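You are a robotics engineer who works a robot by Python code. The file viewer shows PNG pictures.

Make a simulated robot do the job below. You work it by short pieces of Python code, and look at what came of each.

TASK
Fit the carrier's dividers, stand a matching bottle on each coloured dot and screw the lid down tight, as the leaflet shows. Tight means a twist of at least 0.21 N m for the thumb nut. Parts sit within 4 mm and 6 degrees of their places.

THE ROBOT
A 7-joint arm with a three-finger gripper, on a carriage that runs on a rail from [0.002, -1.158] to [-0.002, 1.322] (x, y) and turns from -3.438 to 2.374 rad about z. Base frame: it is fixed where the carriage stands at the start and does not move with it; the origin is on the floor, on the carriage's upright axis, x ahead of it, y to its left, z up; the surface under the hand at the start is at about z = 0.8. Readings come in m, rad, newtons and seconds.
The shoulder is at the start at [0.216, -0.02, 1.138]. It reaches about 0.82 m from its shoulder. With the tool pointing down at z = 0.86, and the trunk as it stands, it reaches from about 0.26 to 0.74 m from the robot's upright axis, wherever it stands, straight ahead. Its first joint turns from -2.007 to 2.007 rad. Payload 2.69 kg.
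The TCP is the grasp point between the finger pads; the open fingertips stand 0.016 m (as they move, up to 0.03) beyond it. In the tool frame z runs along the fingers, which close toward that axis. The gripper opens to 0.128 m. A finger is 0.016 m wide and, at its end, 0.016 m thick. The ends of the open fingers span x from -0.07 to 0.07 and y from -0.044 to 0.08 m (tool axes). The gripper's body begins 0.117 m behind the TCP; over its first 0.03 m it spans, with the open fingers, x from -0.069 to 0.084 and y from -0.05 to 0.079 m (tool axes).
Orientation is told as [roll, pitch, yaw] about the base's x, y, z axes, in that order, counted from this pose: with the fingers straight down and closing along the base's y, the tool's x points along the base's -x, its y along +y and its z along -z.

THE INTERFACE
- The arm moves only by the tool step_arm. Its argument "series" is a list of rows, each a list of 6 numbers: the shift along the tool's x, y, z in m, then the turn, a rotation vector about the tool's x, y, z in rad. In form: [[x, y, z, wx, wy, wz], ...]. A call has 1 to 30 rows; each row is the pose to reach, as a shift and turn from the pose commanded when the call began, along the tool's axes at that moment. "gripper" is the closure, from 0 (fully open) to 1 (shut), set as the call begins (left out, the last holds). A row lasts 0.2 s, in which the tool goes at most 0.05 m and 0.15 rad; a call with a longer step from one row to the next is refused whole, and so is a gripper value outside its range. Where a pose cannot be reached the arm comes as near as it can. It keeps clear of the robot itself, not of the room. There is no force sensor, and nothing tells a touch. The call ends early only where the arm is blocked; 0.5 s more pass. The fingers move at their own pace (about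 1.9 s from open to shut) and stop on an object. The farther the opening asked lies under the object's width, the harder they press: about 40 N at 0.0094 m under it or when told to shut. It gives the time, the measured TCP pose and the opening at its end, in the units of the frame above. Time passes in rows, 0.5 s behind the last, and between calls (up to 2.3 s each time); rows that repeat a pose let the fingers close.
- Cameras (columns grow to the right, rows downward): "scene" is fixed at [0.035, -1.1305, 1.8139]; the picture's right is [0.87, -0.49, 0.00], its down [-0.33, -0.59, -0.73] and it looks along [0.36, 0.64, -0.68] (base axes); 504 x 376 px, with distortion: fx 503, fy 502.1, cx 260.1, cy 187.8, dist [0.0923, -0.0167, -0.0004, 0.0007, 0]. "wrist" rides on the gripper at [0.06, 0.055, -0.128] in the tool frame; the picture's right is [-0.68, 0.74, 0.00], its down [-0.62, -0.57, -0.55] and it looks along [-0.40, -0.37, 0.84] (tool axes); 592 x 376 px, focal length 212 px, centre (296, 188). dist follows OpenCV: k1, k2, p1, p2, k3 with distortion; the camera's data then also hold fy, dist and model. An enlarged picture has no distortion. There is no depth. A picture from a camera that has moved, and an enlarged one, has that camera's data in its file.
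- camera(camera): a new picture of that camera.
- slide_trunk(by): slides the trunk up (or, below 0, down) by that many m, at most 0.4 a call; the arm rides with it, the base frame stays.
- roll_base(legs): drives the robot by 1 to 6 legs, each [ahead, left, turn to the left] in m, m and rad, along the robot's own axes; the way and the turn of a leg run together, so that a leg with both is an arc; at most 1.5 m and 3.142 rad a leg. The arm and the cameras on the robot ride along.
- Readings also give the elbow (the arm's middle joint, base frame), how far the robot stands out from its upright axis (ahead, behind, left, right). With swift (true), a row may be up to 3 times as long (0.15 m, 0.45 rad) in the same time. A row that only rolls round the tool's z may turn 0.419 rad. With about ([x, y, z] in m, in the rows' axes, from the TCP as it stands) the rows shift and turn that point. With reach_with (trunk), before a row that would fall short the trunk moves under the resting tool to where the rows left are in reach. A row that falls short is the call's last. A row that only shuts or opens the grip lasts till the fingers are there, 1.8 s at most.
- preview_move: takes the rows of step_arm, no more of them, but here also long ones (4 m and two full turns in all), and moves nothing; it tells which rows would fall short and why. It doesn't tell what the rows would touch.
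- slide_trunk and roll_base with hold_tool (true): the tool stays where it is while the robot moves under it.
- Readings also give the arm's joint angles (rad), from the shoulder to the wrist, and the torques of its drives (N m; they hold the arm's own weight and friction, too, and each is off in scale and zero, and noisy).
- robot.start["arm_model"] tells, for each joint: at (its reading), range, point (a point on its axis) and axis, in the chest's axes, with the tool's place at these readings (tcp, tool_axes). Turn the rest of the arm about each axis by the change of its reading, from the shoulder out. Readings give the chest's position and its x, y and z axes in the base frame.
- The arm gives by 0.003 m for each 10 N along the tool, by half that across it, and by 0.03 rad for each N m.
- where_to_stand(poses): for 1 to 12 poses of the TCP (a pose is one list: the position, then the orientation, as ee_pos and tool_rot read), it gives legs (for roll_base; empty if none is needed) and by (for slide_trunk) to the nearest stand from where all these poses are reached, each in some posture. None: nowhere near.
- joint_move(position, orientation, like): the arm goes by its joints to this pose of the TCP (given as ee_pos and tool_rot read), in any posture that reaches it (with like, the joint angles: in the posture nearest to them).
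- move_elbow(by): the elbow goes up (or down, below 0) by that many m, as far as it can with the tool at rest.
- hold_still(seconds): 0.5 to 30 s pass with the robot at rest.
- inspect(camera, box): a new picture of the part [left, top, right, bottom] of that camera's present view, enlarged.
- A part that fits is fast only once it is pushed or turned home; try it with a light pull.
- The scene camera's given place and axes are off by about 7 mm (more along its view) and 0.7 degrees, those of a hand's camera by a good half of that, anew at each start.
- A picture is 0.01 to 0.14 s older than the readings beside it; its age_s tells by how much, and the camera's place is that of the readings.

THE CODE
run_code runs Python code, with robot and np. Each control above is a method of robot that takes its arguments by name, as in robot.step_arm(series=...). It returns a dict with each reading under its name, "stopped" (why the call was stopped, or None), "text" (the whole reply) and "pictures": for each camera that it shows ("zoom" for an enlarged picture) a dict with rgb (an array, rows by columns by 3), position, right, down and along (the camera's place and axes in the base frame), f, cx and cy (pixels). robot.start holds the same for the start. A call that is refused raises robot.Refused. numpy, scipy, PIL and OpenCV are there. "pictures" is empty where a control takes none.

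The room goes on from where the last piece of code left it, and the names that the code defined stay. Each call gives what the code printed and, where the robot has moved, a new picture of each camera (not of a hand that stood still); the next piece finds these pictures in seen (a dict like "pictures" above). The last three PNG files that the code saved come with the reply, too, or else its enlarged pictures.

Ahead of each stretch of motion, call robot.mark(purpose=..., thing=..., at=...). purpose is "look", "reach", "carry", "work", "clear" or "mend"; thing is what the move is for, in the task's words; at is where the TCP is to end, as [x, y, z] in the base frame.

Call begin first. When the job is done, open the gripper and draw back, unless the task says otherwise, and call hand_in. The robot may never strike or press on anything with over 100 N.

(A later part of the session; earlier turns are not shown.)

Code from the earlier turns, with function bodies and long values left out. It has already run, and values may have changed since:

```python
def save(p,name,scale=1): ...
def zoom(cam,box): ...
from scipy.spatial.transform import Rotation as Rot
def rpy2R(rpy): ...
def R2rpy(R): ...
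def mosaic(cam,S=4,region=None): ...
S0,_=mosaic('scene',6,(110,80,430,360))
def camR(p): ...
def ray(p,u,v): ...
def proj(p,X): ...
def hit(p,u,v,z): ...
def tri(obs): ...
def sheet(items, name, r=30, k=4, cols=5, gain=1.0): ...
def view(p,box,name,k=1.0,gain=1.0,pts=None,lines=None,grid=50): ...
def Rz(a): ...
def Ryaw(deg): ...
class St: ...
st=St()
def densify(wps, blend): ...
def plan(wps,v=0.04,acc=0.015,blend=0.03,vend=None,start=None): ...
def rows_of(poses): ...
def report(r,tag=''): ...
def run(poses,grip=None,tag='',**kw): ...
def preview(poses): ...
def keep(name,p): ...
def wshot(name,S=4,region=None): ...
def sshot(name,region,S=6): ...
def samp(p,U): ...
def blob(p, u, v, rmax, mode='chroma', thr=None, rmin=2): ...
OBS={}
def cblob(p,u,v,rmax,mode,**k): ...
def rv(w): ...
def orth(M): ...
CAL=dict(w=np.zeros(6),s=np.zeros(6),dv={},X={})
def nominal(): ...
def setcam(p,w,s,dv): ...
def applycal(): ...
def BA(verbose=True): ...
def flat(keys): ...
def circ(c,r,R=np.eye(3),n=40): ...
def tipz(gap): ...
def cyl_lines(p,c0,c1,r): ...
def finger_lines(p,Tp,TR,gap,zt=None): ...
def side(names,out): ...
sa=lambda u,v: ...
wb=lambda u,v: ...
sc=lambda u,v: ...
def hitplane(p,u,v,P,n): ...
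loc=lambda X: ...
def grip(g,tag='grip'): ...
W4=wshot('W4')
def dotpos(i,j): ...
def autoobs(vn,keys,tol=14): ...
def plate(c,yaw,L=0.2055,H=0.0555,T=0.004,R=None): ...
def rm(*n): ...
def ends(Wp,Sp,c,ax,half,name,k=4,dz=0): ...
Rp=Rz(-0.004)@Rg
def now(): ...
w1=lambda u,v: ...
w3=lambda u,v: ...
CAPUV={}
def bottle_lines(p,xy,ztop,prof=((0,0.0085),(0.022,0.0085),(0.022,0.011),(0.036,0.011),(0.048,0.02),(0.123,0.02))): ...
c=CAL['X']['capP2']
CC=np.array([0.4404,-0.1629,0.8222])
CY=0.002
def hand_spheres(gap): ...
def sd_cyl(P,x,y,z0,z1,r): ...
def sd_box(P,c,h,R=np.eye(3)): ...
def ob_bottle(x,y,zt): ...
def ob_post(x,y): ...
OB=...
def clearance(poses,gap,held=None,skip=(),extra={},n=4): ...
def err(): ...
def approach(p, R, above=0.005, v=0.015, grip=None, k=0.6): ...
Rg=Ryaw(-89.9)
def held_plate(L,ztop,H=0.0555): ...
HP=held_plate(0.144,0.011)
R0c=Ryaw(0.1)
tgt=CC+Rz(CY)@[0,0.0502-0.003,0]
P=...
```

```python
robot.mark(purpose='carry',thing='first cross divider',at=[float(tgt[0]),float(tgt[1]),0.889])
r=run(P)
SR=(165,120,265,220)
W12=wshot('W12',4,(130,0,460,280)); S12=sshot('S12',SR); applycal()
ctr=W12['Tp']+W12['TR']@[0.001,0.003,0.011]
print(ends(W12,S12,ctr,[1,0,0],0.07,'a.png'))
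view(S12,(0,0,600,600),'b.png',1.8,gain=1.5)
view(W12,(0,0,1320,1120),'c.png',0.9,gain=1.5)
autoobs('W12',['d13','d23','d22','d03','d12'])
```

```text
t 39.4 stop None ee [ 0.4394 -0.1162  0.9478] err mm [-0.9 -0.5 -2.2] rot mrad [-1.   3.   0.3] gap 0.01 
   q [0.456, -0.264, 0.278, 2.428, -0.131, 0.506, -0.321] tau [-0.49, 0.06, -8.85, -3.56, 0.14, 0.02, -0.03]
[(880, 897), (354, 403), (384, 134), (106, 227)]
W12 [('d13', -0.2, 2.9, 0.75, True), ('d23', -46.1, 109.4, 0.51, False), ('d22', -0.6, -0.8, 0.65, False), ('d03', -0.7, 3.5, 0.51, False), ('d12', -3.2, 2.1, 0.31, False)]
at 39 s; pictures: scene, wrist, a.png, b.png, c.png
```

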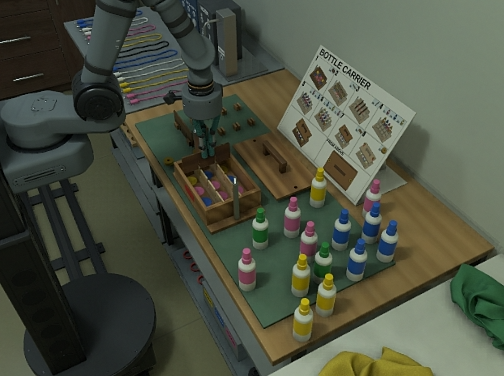

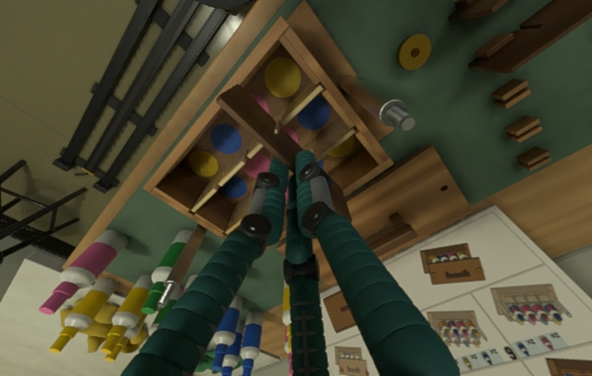

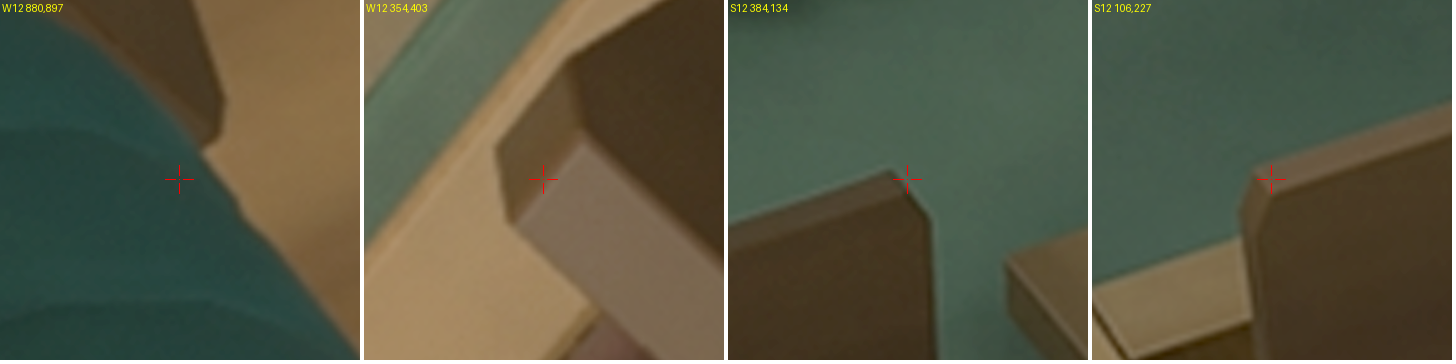

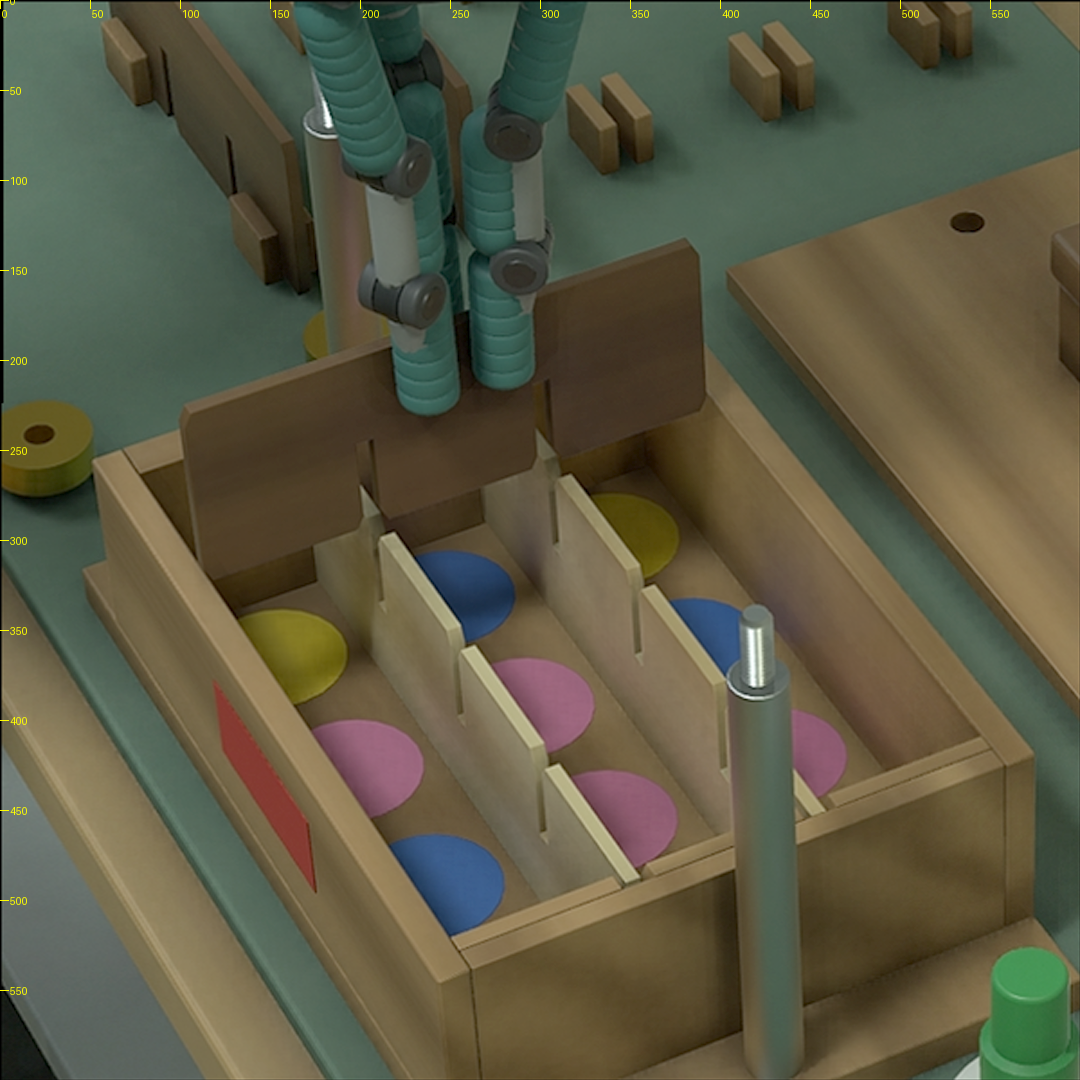

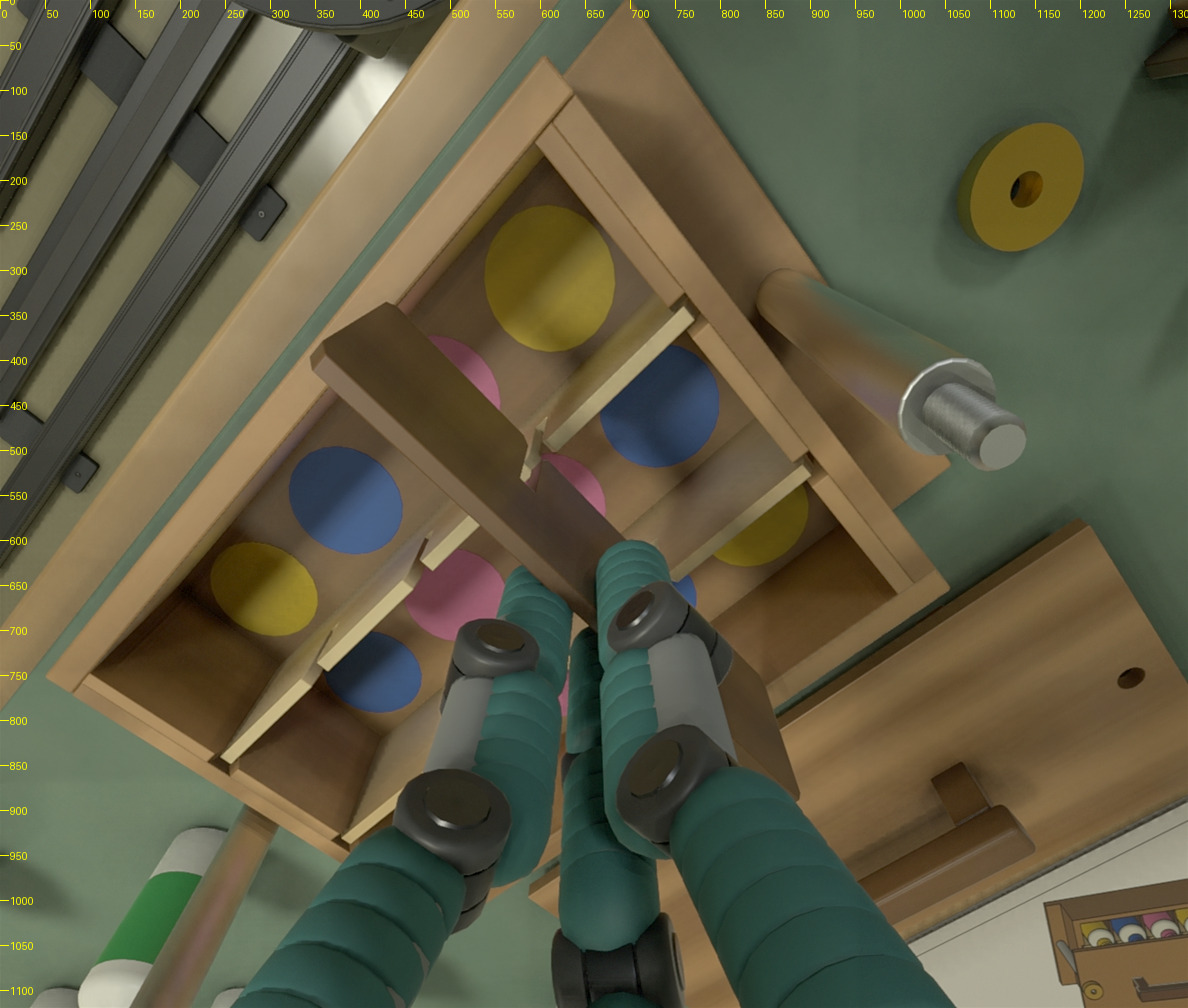

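```python
OBS.pop(('W12','d13'),None)
autoobs('W12',['d00','d02','hole1']); a=blob(W12,1003/.9,446/.9,45,'rgb',thr=12); print(a[:3],1003/.9,446/.9); OBS['W12','stud1']=a[:2]
OBS['W12','d00']=OBS.get(('W12','d00')) or cblob(W12,550/.9,278/.9,110,'chroma')[:2]
OBS['S12','d00']=cblob(S12,283/1.8,655/1.8,50,'chroma')[:2]; del OBS['S12','d00']
BA(False)
def corners(d,Wp):
    for k,o in d.items():
        X,e=tri(o); print(k,loc(X),np.round(np.array(e)*1000,1),'tool',np.round(Wp['TR'].T@(X-Wp['Tp'])*1000,1))
    print(Wp['Tp'],R2rpy(Wp['TR']))
corners(dict(mp=[(W12,362.3,394.5),(S12,102.5,225.1)],mm=[(W12,347.5,411.3),(S12,105.7,229.9)],pp=[(W12,888.3,888.1),(S12,380.7,131.9)]),W12)
for k in ['d10','d12','d21','d02','d03','stud1','stud2']: print(k,loc(CAL['X'][k]))
zt=CC[2]+0.055
print('near long divider slots',[loc(hit(S12,u/1.8,v/1.8,zt)) for u,v in[(388,534),(455,625),(468,648),(537,743),(553,768)]])
print('far long divider slots',[loc(hit(S12,u/1.8,v/1.8,zt)) for u,v in[(567,477),(634,567),(649,589),(718,682)]])
```

```text
W12 [('d00', -2.7, 5.3, 0.49, False), ('d02', -0.1, 3.5, 1.0, True), ('hole1', -2.7, 1.9, 1.0, True)]
(1114.275634765625, 495.9600830078125, np.float64(0.9444444444444444)) 1114.4444444444443 495.55555555555554
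cost 27.5 n 113 
w [-1.249   2.1345  0.5053  3.7475 -2.0658  8.0291] 
 sd [0.3825 0.3288 2.773  0.7987 0.8794 1.0538] 
s [ 8.2613 -0.652   2.752  -9.94    3.2575  6.8282] 
 sd [1.6029 1.7527 3.1745 1.0771 1.2757 1.1906]
mp [-72.5  52.2 114.5] [0.3 0.3] tool [71.   5.2 12. ]
mm [-72.5  48.4 114.5] [0.2 0.2] tool [71.1  1.5 12.1]
pp [ 67.9  52.5 114.2] [0.1 0.1] tool [-69.4   5.6  12.1]
[ 0.4389 -0.116   0.9486] [-0.0008  0.0018  0.0019]
d10 [ 0.2 74.8 -0.2]
d12 [  0.3 -25.3  -0.2]
d21 [50.3 24.8 -0.2]
d02 [-49.5 -25.4  -0.2]
d03 [-49.1 -75.1  -0.2]
stud1 [  0.3 122.9 150.6]
stud2 [   0.6 -123.1  150.5]
near long divider slots [array([-24.4,  46.8,  55. ]), array([-23.8,   6.1,  55. ]), array([-24.6,  -3.5,  55. ]), array([-24.3, -44. ,  55. ]), array([-24.7, -54.2,  55. ])]
far long divider slots [array([26.5, 44.8, 55. ]), array([26.3,  4. , 55. ]), array([25.9, -5.6, 55. ]), array([ 25.6, -45.9,  55. ])]
at 39 s; pictures: none, as the robot has not moved
```

```python
CC=np.array([0.4406,-0.1630,0.8222]); CY=0.003
def servo(des,R,tol=0.0011,dz=0.0,n=3,k=0.6):
    for i in range(n):
        q,Rq=now(); d=np.array(des[:2])-q[:2]
        print('  off',np.round(-d*1000,1),'z',round(q[2],4),'yaw',round(R2rpy(Rq)[2],4))
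        if np.abs(d).max()<tol: return True
        if i==n-1: return False
        e=q-st.p; c=np.r_[np.array(des[:2])-k*e[:2],st.p[2]+dz]
        run([(c,R)],tag='trim')
ok=servo([0.4415,-0.1161],R0c,dz=-0.001)
if ok:
    r=run(plan([([st.p[0],st.p[1],0.934],R0c)],v=0.004,acc=0.003))
S13=sshot('S13',SR); applycal(); view(S13,(0,0,600,600),'b.png',1.8,gain=1.5)
```

```text
off [-2.4 -0.3] z 0.9485 yaw 0.0019
trim t 40.0 stop None ee [ 0.4422 -0.1143  0.9461] err mm [-0.   1.4 -2.9] rot mrad [-1.   3.   0.3] gap 0.01 
   q [0.452, -0.262, 0.288, 2.416, -0.131, 0.508, -0.319] tau [-0.43, 0.06, -9.4, -3.47, 0.17, 0.09, -0.07]
  off [0.6 0.7] z 0.9466 yaw 0.0022
 t 41.3 stop None ee [ 0.4436 -0.1155  0.9347] err mm [1.4 0.2 0.7] rot mrad [-1.   3.   0.3] gap 0.01 
   q [0.452, -0.258, 0.335, 2.429, -0.112, 0.436, -0.304] tau [-1.08, 0.0, -9.59, -2.76, 0.09, -0.03, 0.06]
at 41 s; pictures: scene, wrist, b.png
```

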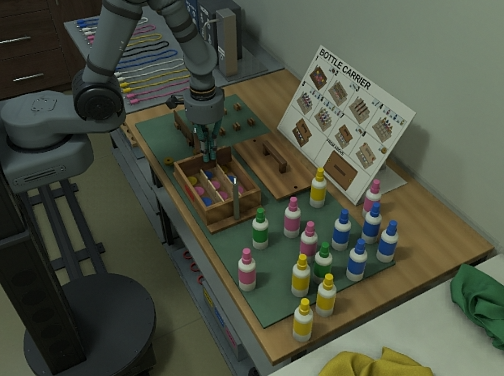

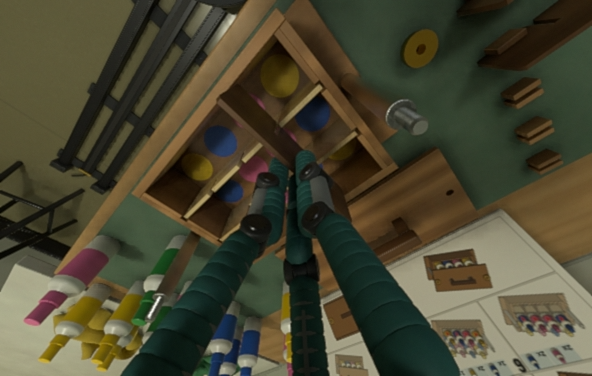

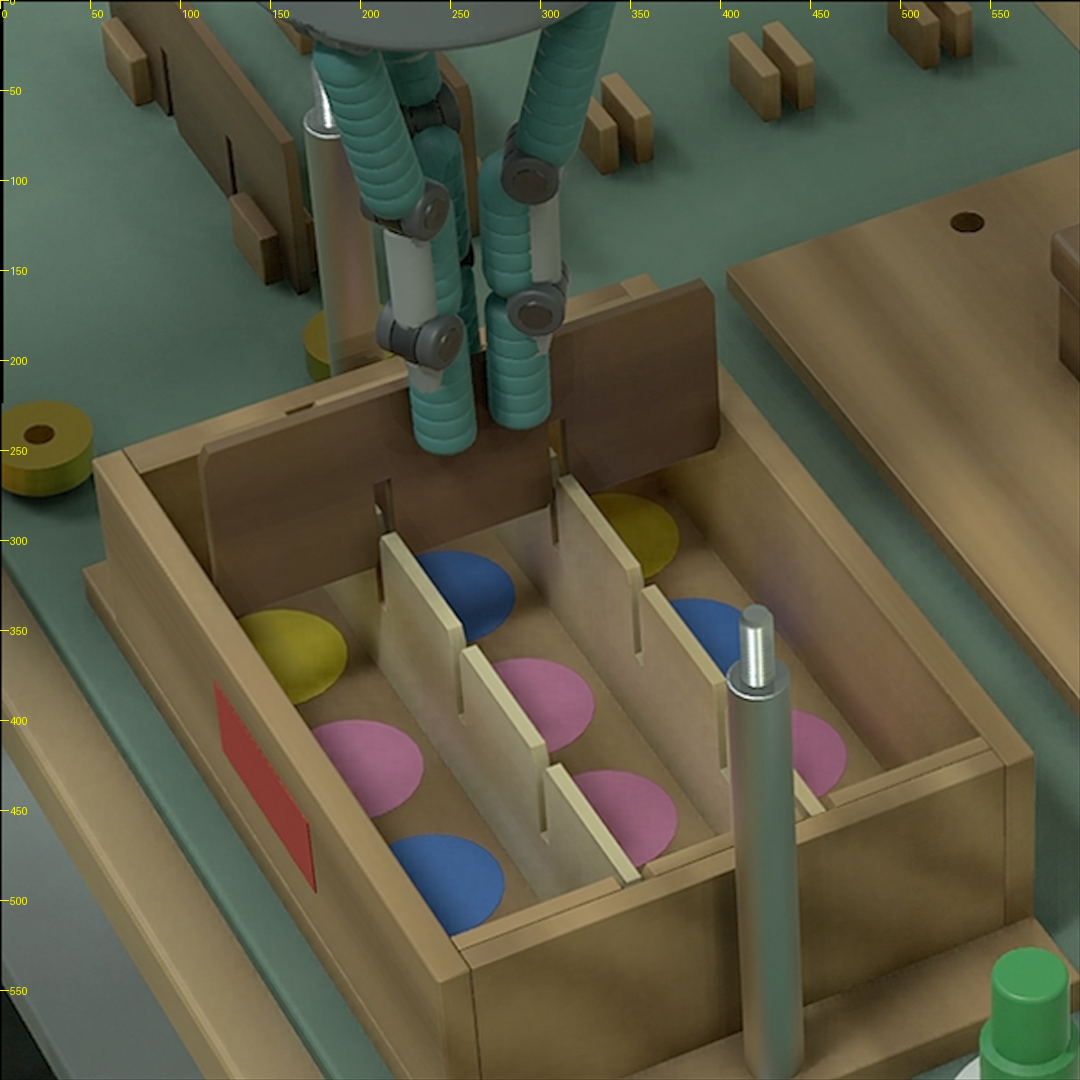

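```python
robot.mark(purpose='work',thing='first cross divider',at=[0.4415,-0.1161,0.889])
r=run(plan([([0.4415,-0.1161,0.907],R0c)],v=0.007,acc=0.004))
q,_=now()
if q[2]<0.9105:
    r=run(plan([([0.4413,-0.1161,0.8855],R0c)],v=0.008,acc=0.005,vend=0.003))
S14=sshot('S14',SR); applycal(); view(S14,(0,0,600,600),'b.png',1.8,gain=1.5); print(now()[0])
```

```text
t 42.8 stop None ee [ 0.4424 -0.1168  0.9074] err mm [ 0.9 -0.7  0.4] rot mrad [-1.   3.   0.3] gap 0.01 
   q [0.45, -0.255, 0.438, 2.45, -0.077, 0.293, -0.269] tau [-0.92, 0.09, -9.61, -2.21, 0.08, -0.03, 0.01]
 t 43.9 stop None ee [ 0.4432 -0.1158  0.8898] err mm [1.9 0.3 4.3] rot mrad [-3.   2.  -0.7] gap 0.01 
   q [0.445, -0.248, 0.51, 2.452, -0.068, 0.209, -0.234] tau [-1.59, 0.15, -7.01, -0.89, 0.16, -0.19, -0.02]
[ 0.4426 -0.1162  0.89  ]
at 44 s; pictures: scene, wrist, b.png
```

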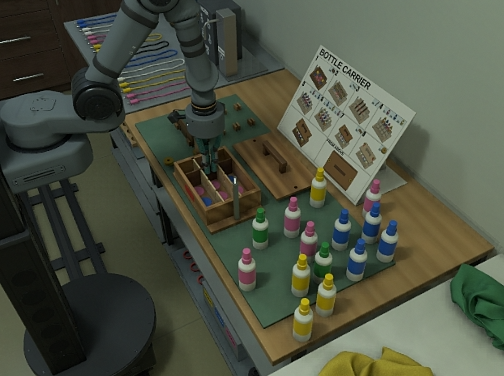

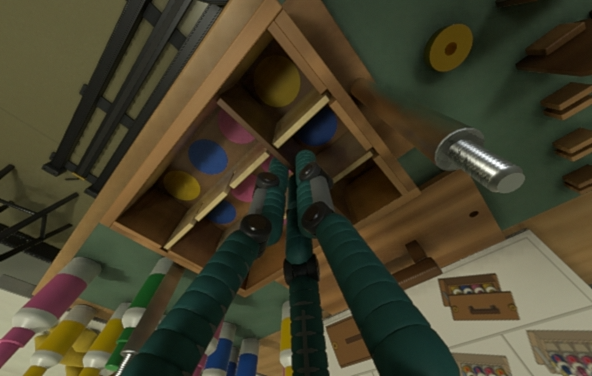

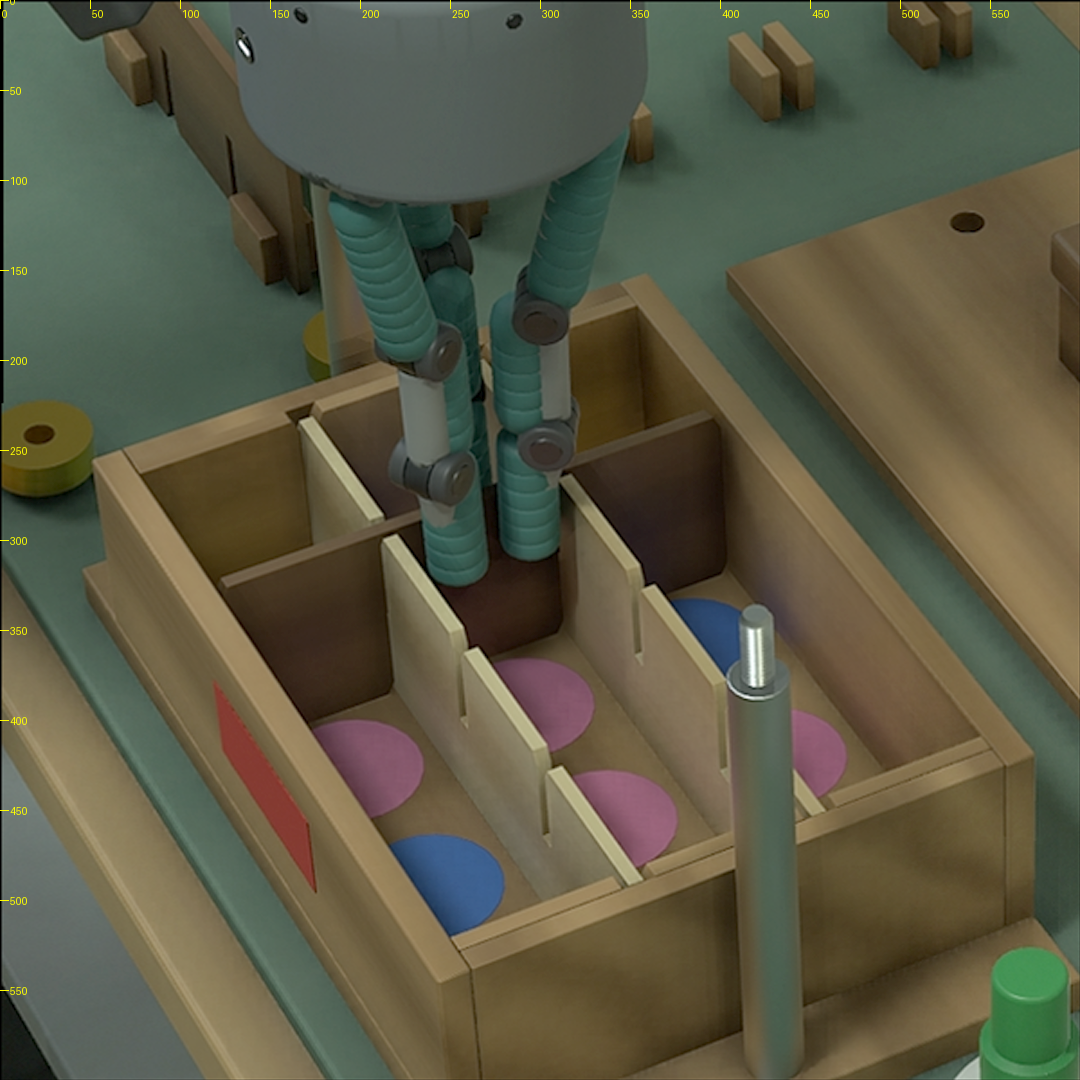

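```python
robot.mark(purpose='clear',thing='first cross divider',at=[0.4405,-0.117,0.92])
r=run([(np.array([0.4403,-0.1165,0.889]),R0c)]*1,grip=0.876)
r=run(plan([([0.4403,-0.117,0.914],R0c)],v=0.012,acc=0.006,vend=0.012))
robot.mark(purpose='reach',thing='second cross divider',at=[0.5168,0.1372,0.8775])
P=plan([([0.4403,-0.117,0.94],R0c),([0.535,-0.09,0.955],Ryaw(-25)),([0.5168,0.1372,0.945],Rg),([0.5168,0.1372,0.90],Rg),([0.5168,0.1372,0.8785],Rg)],v=0.045,blend=[0.02,0.05,0.03,0.01],vend=0.007)
print(clearance(P,0.03),preview(P),len(P))
r=run(P,grip=0.77); print(now()[0])
S15=sshot('S15',(165,70,265,220)); applycal(); view(S15,(0,0,600,900),'b.png',1.3,gain=1.5)
```

```text
t 44.7 stop None ee [ 0.4419 -0.1153  0.8884] err mm [ 1.6  1.2 -0.6] rot mrad [-3.   1.   1.3] gap 0.0152 
   q [0.443, -0.25, 0.508, 2.464, -0.066, 0.195, -0.229] tau [-0.47, -0.13, -10.4, -1.96, 0.1, 0.07, -0.08]
 t 45.6 stop None ee [ 0.4414 -0.1164  0.9142] err mm [1.1 0.6 0.2] rot mrad [-3.  -1.   1.3] gap 0.0152 
   q [0.449, -0.251, 0.403, 2.454, -0.093, 0.328, -0.272] tau [-0.53, 0.43, -9.35, -2.66, -0.01, 0.14, -0.07]
[('post1', 27.8, 1), ('handle', 94.6, 4), ('post2', 128.5, 0)] every row is in reach 17
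 t 49.5 stop None ee [0.5185 0.1367 0.8765] err mm [ 1.7 -0.5 -2. ] rot mrad [-5.  -1.   1.1] gap 0.0293 
   q [-0.3, 0.01, 0.667, 2.114, -0.113, 0.419, 1.756] tau [-0.46, 0.32, -12.39, -3.22, -0.02, 0.08, -0.06]
[0.5178 0.1364 0.877 ]
at 49 s; pictures: scene, wrist, b.png
```

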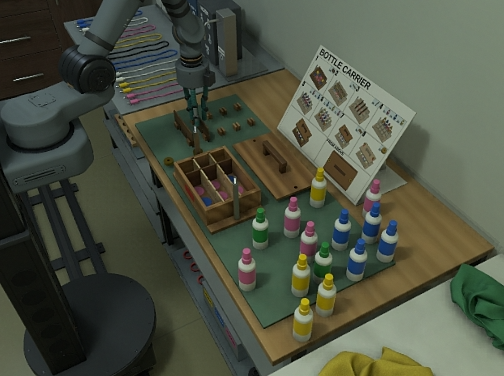

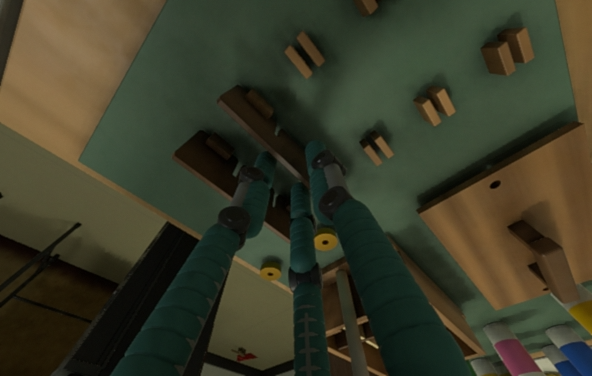

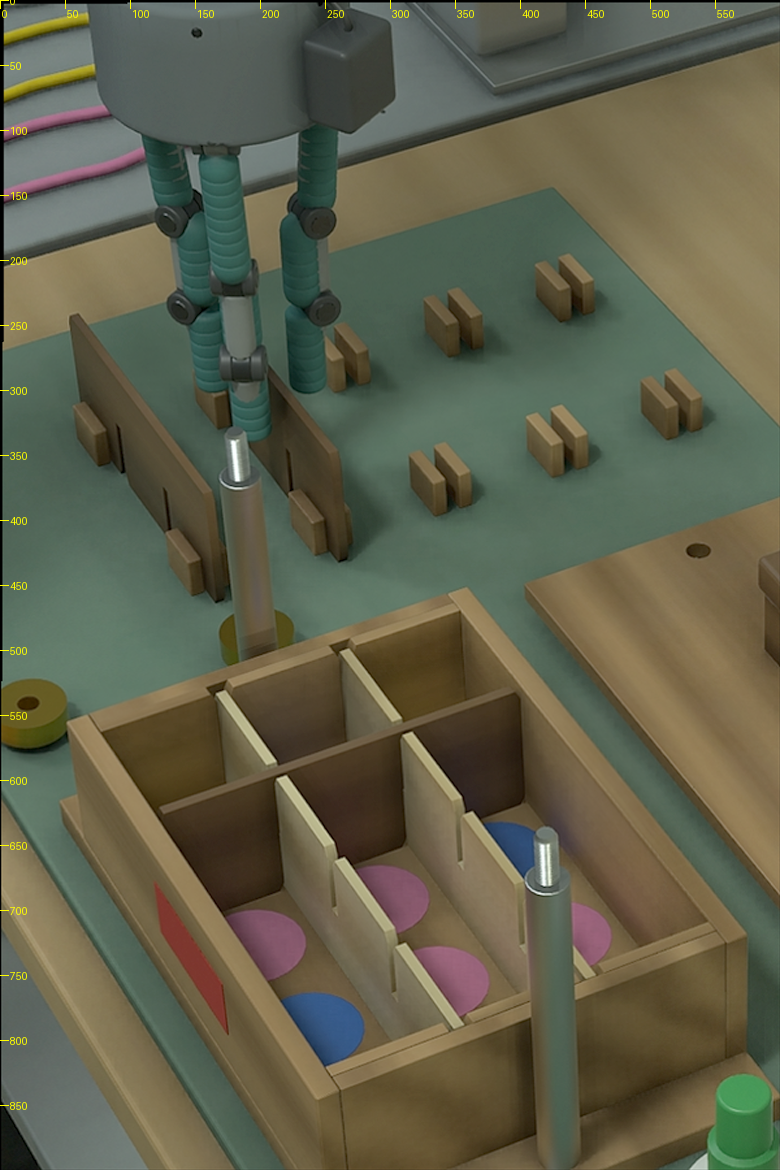

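```python
r=grip(1.0)
robot.mark(purpose='carry',thing='second cross divider',at=[0.4414,-0.1662,0.889])
P=plan([([0.5168,0.1372,0.965],Rg),([0.55,-0.06,0.975],Ryaw(-35)),([0.50,-0.1662,0.975],R0c),([0.4412,-0.1662,0.972],R0c),([0.4412,-0.1662,0.951],R0c)],v=0.045,blend=[0.04,0.06,0.04,0.015],vend=0.008)
print(clearance(P,0.01,HP),preview(P),len(P))
r=run(P)
W16=wshot('W16',4,(170,30,400,250)); S16=sshot('S16',SR); applycal()
ctr=W16['Tp']+W16['TR']@[0.001,0.003,0.011]
print(ends(W16,S16,ctr,[1,0,0],0.07,'a.png'))
view(S16,(0,0,600,600),'b.png',1.5,gain=1.5)
```

```text
grip t 50.4 stop None ee [0.5186 0.1366 0.8764] err mm [ 1.8 -0.6 -2.1] rot mrad [-3.  -1.   1.1] gap 0.0106 
   q [-0.298, 0.01, 0.667, 2.114, -0.113, 0.419, 1.756] tau [-0.83, 0.24, -13.0, -3.21, 0.05, 0.01, -0.02]
[('post1', 25.3, 10), ('handle', 40.3, 9), ('post2', 93.4, 17)] every row is in reach 18
 t 54.5 stop None ee [ 0.4425 -0.1656  0.9507] err mm [ 1.3  0.6 -0.3] rot mrad [-4.   4.  -1.7] gap 0.0098 
   q [0.508, -0.162, 0.312, 2.342, -0.154, 0.567, -0.482] tau [-0.84, 0.11, -10.11, -3.41, 0.05, 0.15, 0.0]
[(720, 778), (193, 284), (437, 188), (155, 285)]
at 54 s; pictures: scene, wrist, a.png, b.png
```

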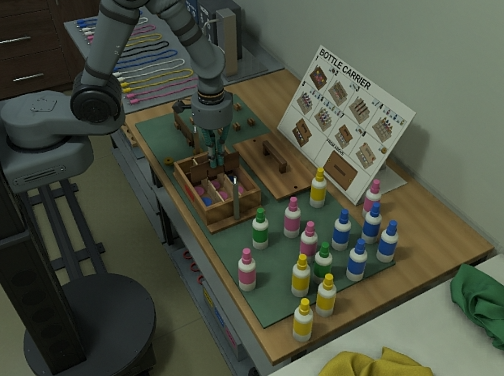

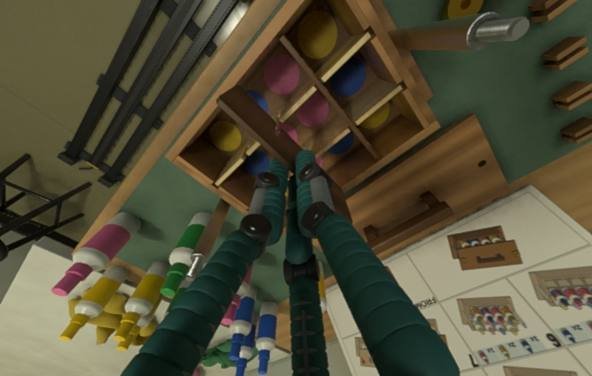

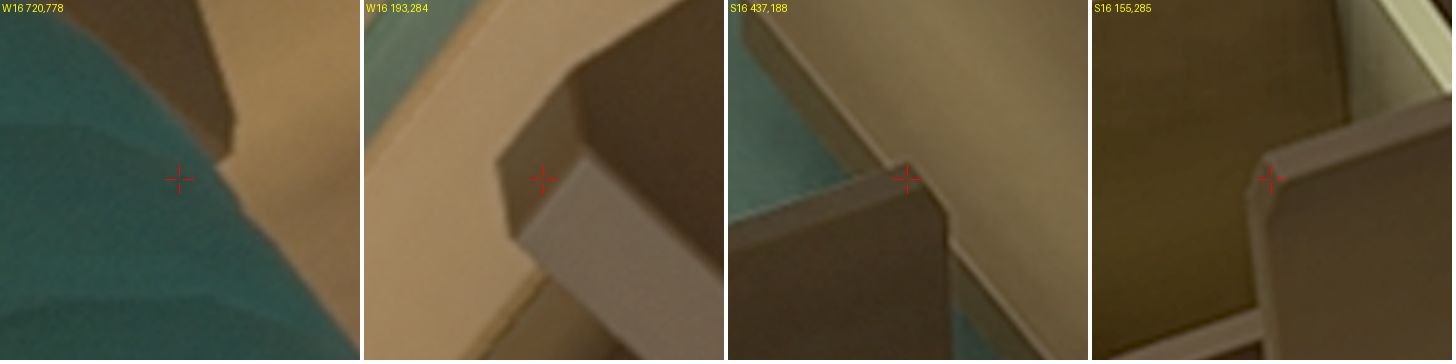

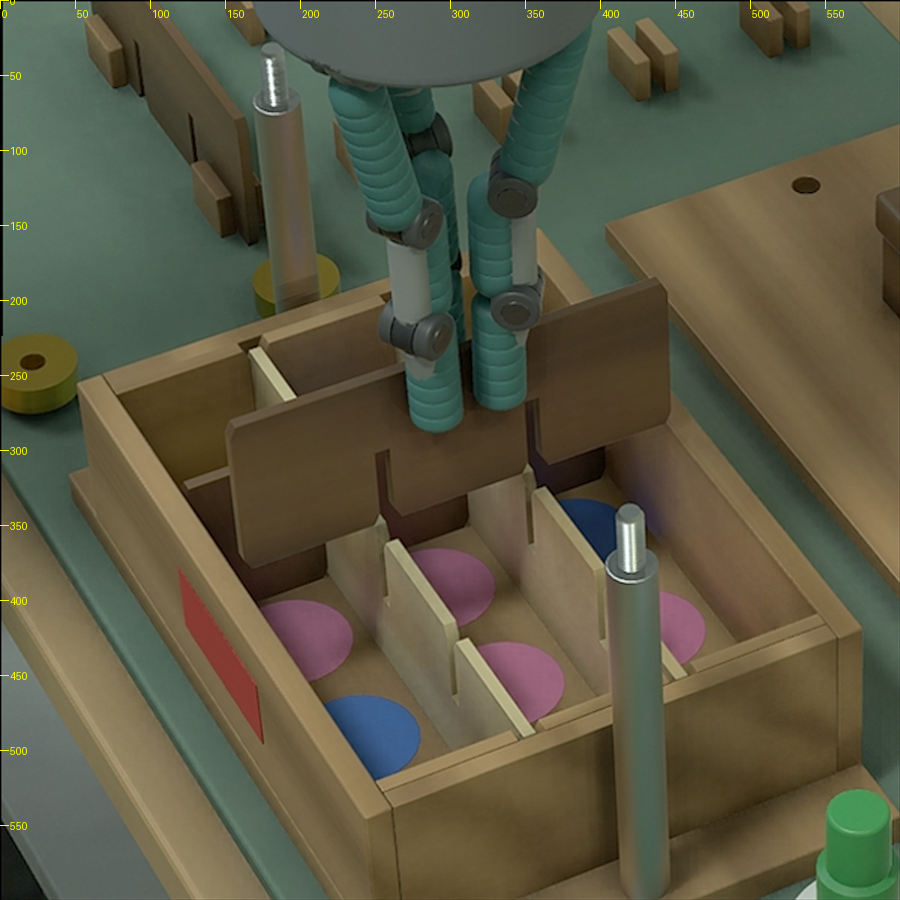

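```python
def tile(Wp,uv,i,x,y): return (Wp,uv[0]+(x-179.5-364*i)/5,uv[1]+(y-179.5)/5)
E=[(720, 778), (193, 284), (437, 188), (155, 285)]
corners(dict(mp=[tile(W16,E[1],1,587,152),tile(S16,E[3],3,1267,155)],mm=[tile(W16,E[1],1,513,238),tile(S16,E[3],3,1282,181)],pp=[tile(W16,E[0],0,233,153),tile(S16,E[2],2,908,162)]),W16)
```

```text
mp [-69.1   1.6 118.6] [0. 0.] tool [70.4  5.1 10.1]
mm [-69.2  -2.1 118.5] [0.1 0.1] tool [70.6  1.4 10.2]
pp [ 71.2   1.5 117.2] [0.3 0.3] tool [-69.9   5.5  10.9]
[ 0.442  -0.1667  0.9506] [-0.0042  0.0042  0.0001]
at 54 s; pictures: none, as the robot has not moved
```

```python
robot.mark(purpose='work',thing='second cross divider',at=[0.4412,-0.1661,0.888])
Rp=rv([0.002,-0.005,0])@R0c
r=run(plan([([0.4410,-0.1661,0.925],Rp)],v=0.006,acc=0.003))
q,_=now(); print(q)
if q[2]<0.928 and abs(q[1]+0.1662)<0.0016:
    r=run(plan([([0.4410,-0.1661,0.908],Rp),([0.4410,-0.1661,0.884],Rp)],v=0.007,acc=0.004,vend=0.003))
S17=sshot('S17',SR); applycal(); view(S17,(0,100,600,600),'b.png',1.6,gain=1.5); print(now()[0])
```

```text
t 56.1 stop None ee [ 0.4413 -0.166   0.9253] err mm [0.3 0.1 0.3] rot mrad [-2.  -3.  -0.8] gap 0.0098 
   q [0.513, -0.159, 0.393, 2.386, -0.096, 0.412, -0.466] tau [-0.52, 0.05, -10.17, -3.02, 0.08, 0.07, -0.04]
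[ 0.4411 -0.1666  0.9251]
 t 57.7 stop None ee [ 0.4401 -0.1665  0.8881] err mm [-0.9 -0.4  4.1] rot mrad [-3.  -0.  -0.8] gap 0.0098 
   q [0.508, -0.15, 0.532, 2.396, -0.049, 0.241, -0.428] tau [0.03, -0.27, -5.89, -0.92, -0.08, 0.12, 0.0]
[ 0.4408 -0.1665  0.8882]
at 58 s; pictures: scene, wrist, b.png
```

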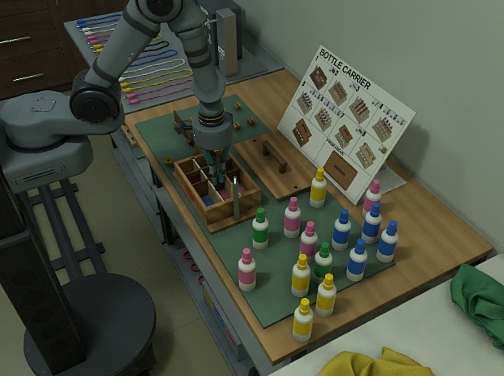

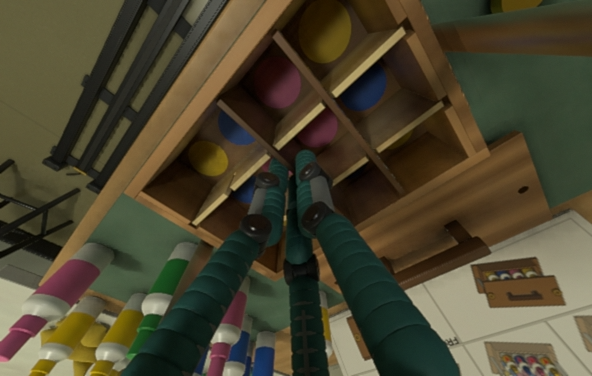

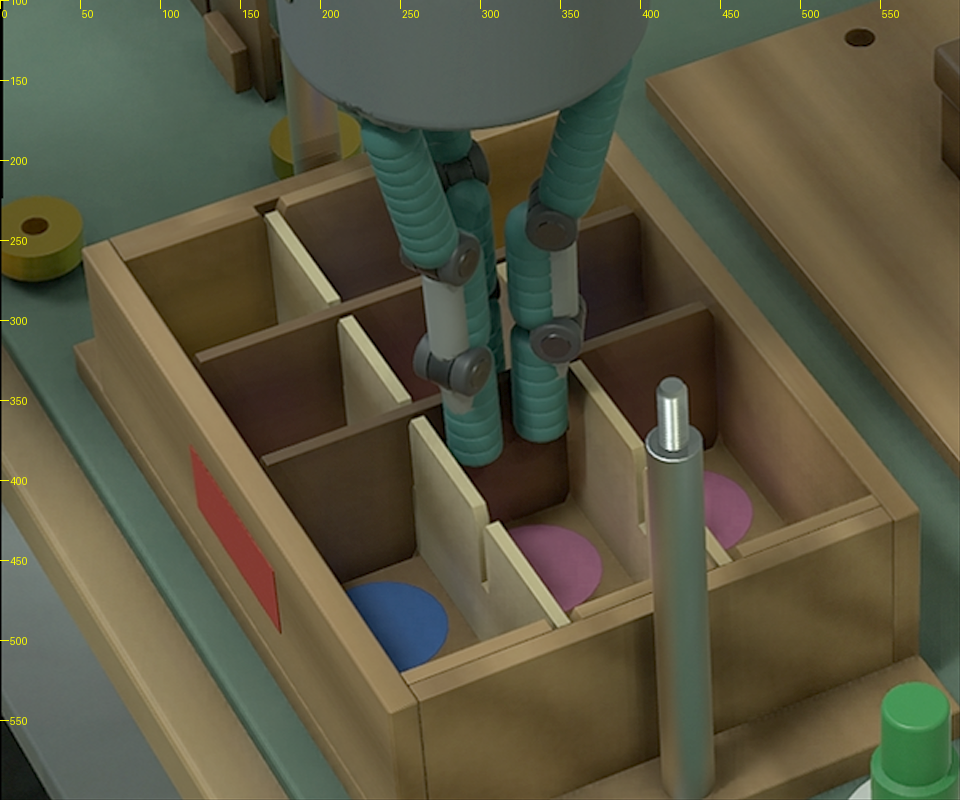

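```python
robot.mark(purpose='clear',thing='second cross divider',at=[0.441,-0.167,0.915])
r=run([(np.array([0.4410,-0.1666,0.888]),Rp)],grip=0.876)
r=run(plan([([0.4410,-0.167,0.912],R0c)],v=0.012,acc=0.006,vend=0.012))
robot.mark(purpose='reach',thing='third cross divider',at=[0.4618,0.1371,0.8775])
P=plan([([0.441,-0.167,0.94],R0c),([0.535,-0.05,0.955],Ryaw(-40)),([0.4615,0.1371,0.945],Rg),([0.4615,0.1371,0.90],Rg),([0.4615,0.1371,0.8785],Rg)],v=0.045,blend=[0.02,0.06,0.03,0.01],vend=0.007)
c=clearance(P,0.03); print(c,preview(P),len(P))
assert c[0][1]>15
r=run(P,grip=0.77); print(now()[0])
```

```text
t 58.6 stop None ee [ 0.4401 -0.1674  0.8875] err mm [-0.9 -0.8 -0.5] rot mrad [-1.  -1.  -3.7] gap 0.0166 
   q [0.513, -0.154, 0.532, 2.4, -0.037, 0.237, -0.442] tau [-1.27, 0.27, -10.79, -2.42, -0.02, 0.08, 0.03]
 t 59.7 stop None ee [ 0.4416 -0.1662  0.9116] err mm [ 0.6  0.8 -0.4] rot mrad [-3.   3.  -1.7] gap 0.0166 
   q [0.504, -0.152, 0.443, 2.384, -0.098, 0.367, -0.44] tau [-0.96, 0.45, -10.24, -2.72, 0.03, 0.14, 0.01]
[('post1', 38.5, 5), ('post2', 87.6, 0), ('handle', 103.9, 6)] every row is in reach 17
 t 63.4 stop None ee [0.4614 0.1374 0.8783] err mm [-0.1  0.3 -0.2] rot mrad [2.  2.  1.1] gap 0.0293 
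   q [-0.34, 0.023, 0.578, 2.361, -0.044, 0.234, 1.813] tau [-1.29, 0.31, -11.64, -2.05, 0.1, -0.07, 0.04]
[0.4617 0.1376 0.878 ]
at 63 s; pictures: scene, wrist
```

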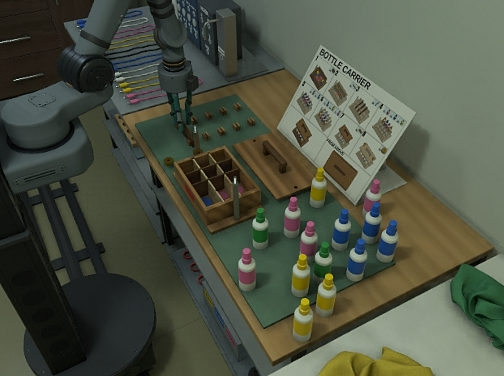

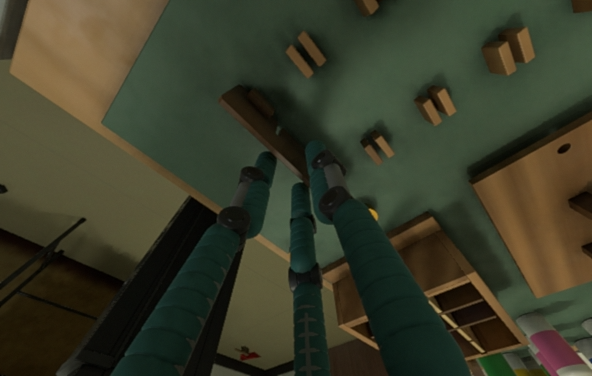

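```python
r=grip(1.0)
robot.mark(purpose='carry',thing='third cross divider',at=[0.4405,-0.2163,0.889])
P=plan([([0.4615,0.1371,0.965],Rg),([0.545,-0.02,0.975],Ryaw(-60)),([0.50,-0.17,0.975],Ryaw(-15)),([0.4405,-0.2163,0.972],R0c),([0.4405,-0.2163,0.951],R0c)],v=0.045,blend=[0.04,0.06,0.05,0.015],vend=0.008)
c=clearance(P,0.01,HP); print(c,preview(P),len(P)); assert c[0][1]>15
r=run(P)
W18=wshot('W18',4,(170,30,400,250)); S18=sshot('S18',SR); applycal()
ctr=W18['Tp']+W18['TR']@[0.001,0.003,0.011]
E=ends(W18,S18,ctr,[1,0,0],0.07,'a.png'); print(E)
view(S18,(0,0,600,600),'b.png',1.5,gain=1.5)
```

```text
grip t 64.5 stop None ee [0.4614 0.1375 0.8784] err mm [-0.1  0.4 -0.1] rot mrad [2.  1.  1.1] gap 0.0101 
   q [-0.342, 0.023, 0.576, 2.365, -0.045, 0.232, 1.817] tau [-0.42, -0.04, -10.78, -2.55, 0.1, 0.14, -0.05]
[('post1', 18.1, 9), ('post2', 44.9, 16), ('handle', 56.1, 7)] every row is in reach 17
 t 68.3 stop None ee [ 0.4398 -0.217   0.9523] err mm [-0.7 -0.7  1.3] rot mrad [ 1.   6.  -1.7] gap 0.0101 
   q [0.611, -0.147, 0.356, 2.248, -0.162, 0.628, -0.623] tau [-0.94, 0.42, -10.18, -4.25, -0.01, 0.08, 0.02]
[(720, 778), (192, 284), (485, 248), (197, 350)]
at 68 s; pictures: scene, wrist, a.png, b.png
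```

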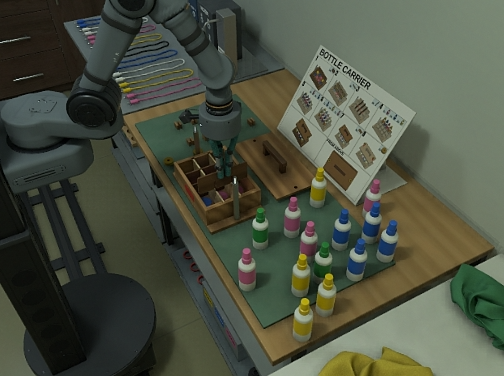

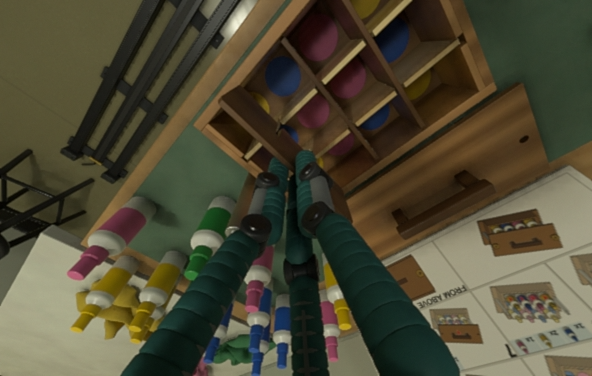

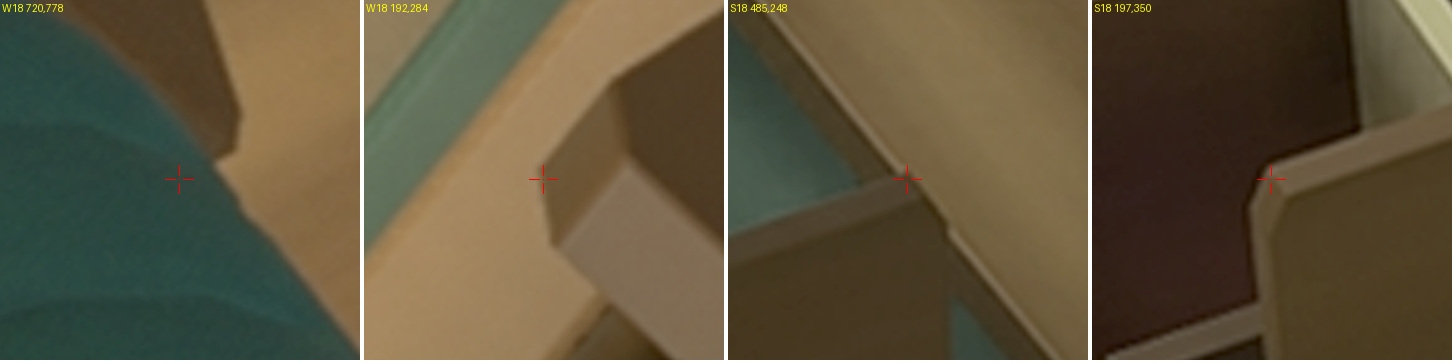

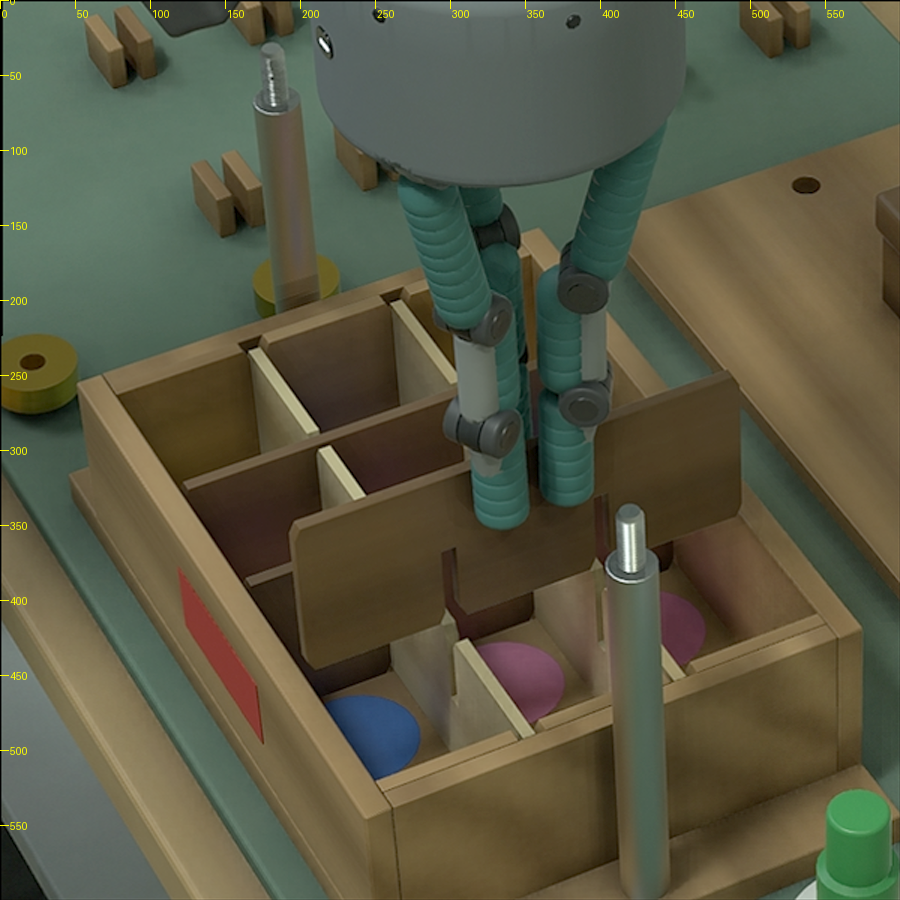

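```python
corners(dict(mp=[tile(W18,E[1],1,629,159),tile(S18,E[3],3,1270,165)],mm=[tile(W18,E[1],1,553,246),tile(S18,E[3],3,1286,194)],pp=[tile(W18,E[0],0,237,151),tile(S18,E[2],2,903,172)]),W18)
W18b=wshot('W18b',4,(40,180,400,376)); applycal()
BT={}
for k,uv in CAPUV.items():
    BT[k]=hit(S0,*uv,0.9366)
view(W18b,(0,0,1440,784),'a.png',1,gain=1.2,pts=list(BT.values())+[hit(S0,*uv,0.9276) for uv in CAPUV.values()])
```

```text
mp [-70.5 -48.5 119.1] [0.3 0.3] tool [69.9  5.2 11.8]
mm [-70.7 -52.4 118.9] [0.4 0.4] tool [70.1  1.4 12. ]
pp [ 69.3 -48.8 118.7] [0.2 0.2] tool [-69.9   5.5  11.4]
[ 0.4402 -0.217   0.9527] [ 0.001   0.0053 -0.0008]
at 68 s; pictures: a.png
```

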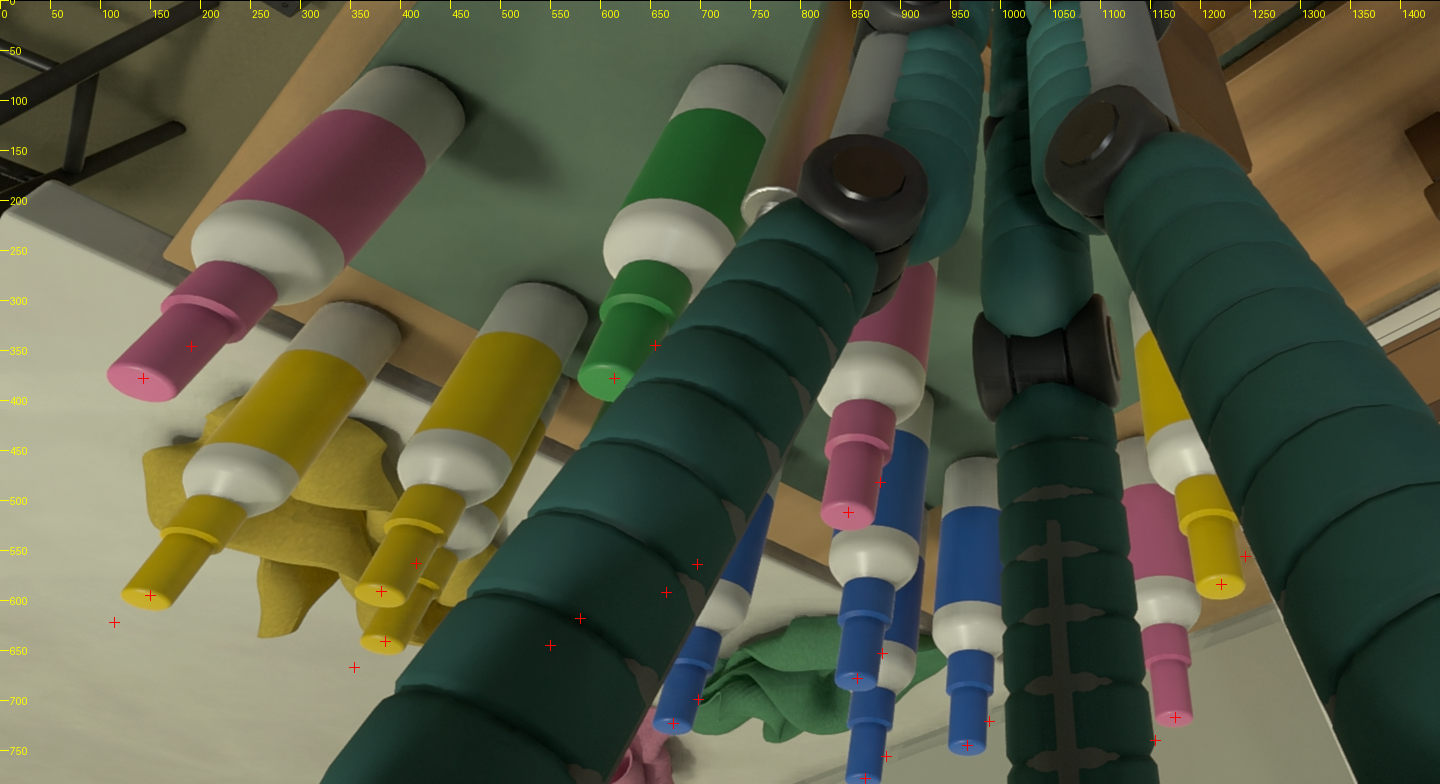

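```python
robot.mark(purpose='work',thing='third cross divider',at=[0.4411,-0.2164,0.889])
Rp=rv([0,-0.003,0.001])@R0c
r=run(plan([([0.4412,-0.2163,0.945],Rp),([0.4412,-0.2163,0.925],Rp)],v=0.006,acc=0.003,blend=0.002))
q,_=now(); print(q)
if q[2]<0.928 and abs(q[1]+0.2164)<0.0016:
    r=run(plan([([0.4410,-0.2163,0.908],Rp),([0.4410,-0.2163,0.885],Rp)],v=0.007,acc=0.004,vend=0.003))
S19=sshot('S19',SR); applycal(); view(S19,(0,100,600,600),'b.png',1.6,gain=1.5); print(now()[0])
```

```text
t 69.8 stop None ee [ 0.4408 -0.2161  0.9234] err mm [-0.4  0.2 -1.6] rot mrad [-1.  -0.  -2.7] gap 0.0101 
   q [0.607, -0.14, 0.443, 2.281, -0.122, 0.48, -0.588] tau [-0.7, 0.3, -10.62, -3.82, -0.04, 0.0, -0.04]
[ 0.4413 -0.2164  0.924 ]
 t 71.5 stop None ee [ 0.4413 -0.2161  0.889 ] err mm [0.3 0.2 4. ] rot mrad [-3.   1.  -2.8] gap 0.0101 
   q [0.6, -0.131, 0.564, 2.288, -0.093, 0.335, -0.546] tau [-0.98, 0.53, -7.69, -1.69, 0.18, -0.39, -0.05]
[ 0.4415 -0.2166  0.8891]
at 71 s; pictures: scene, wrist, b.png
```

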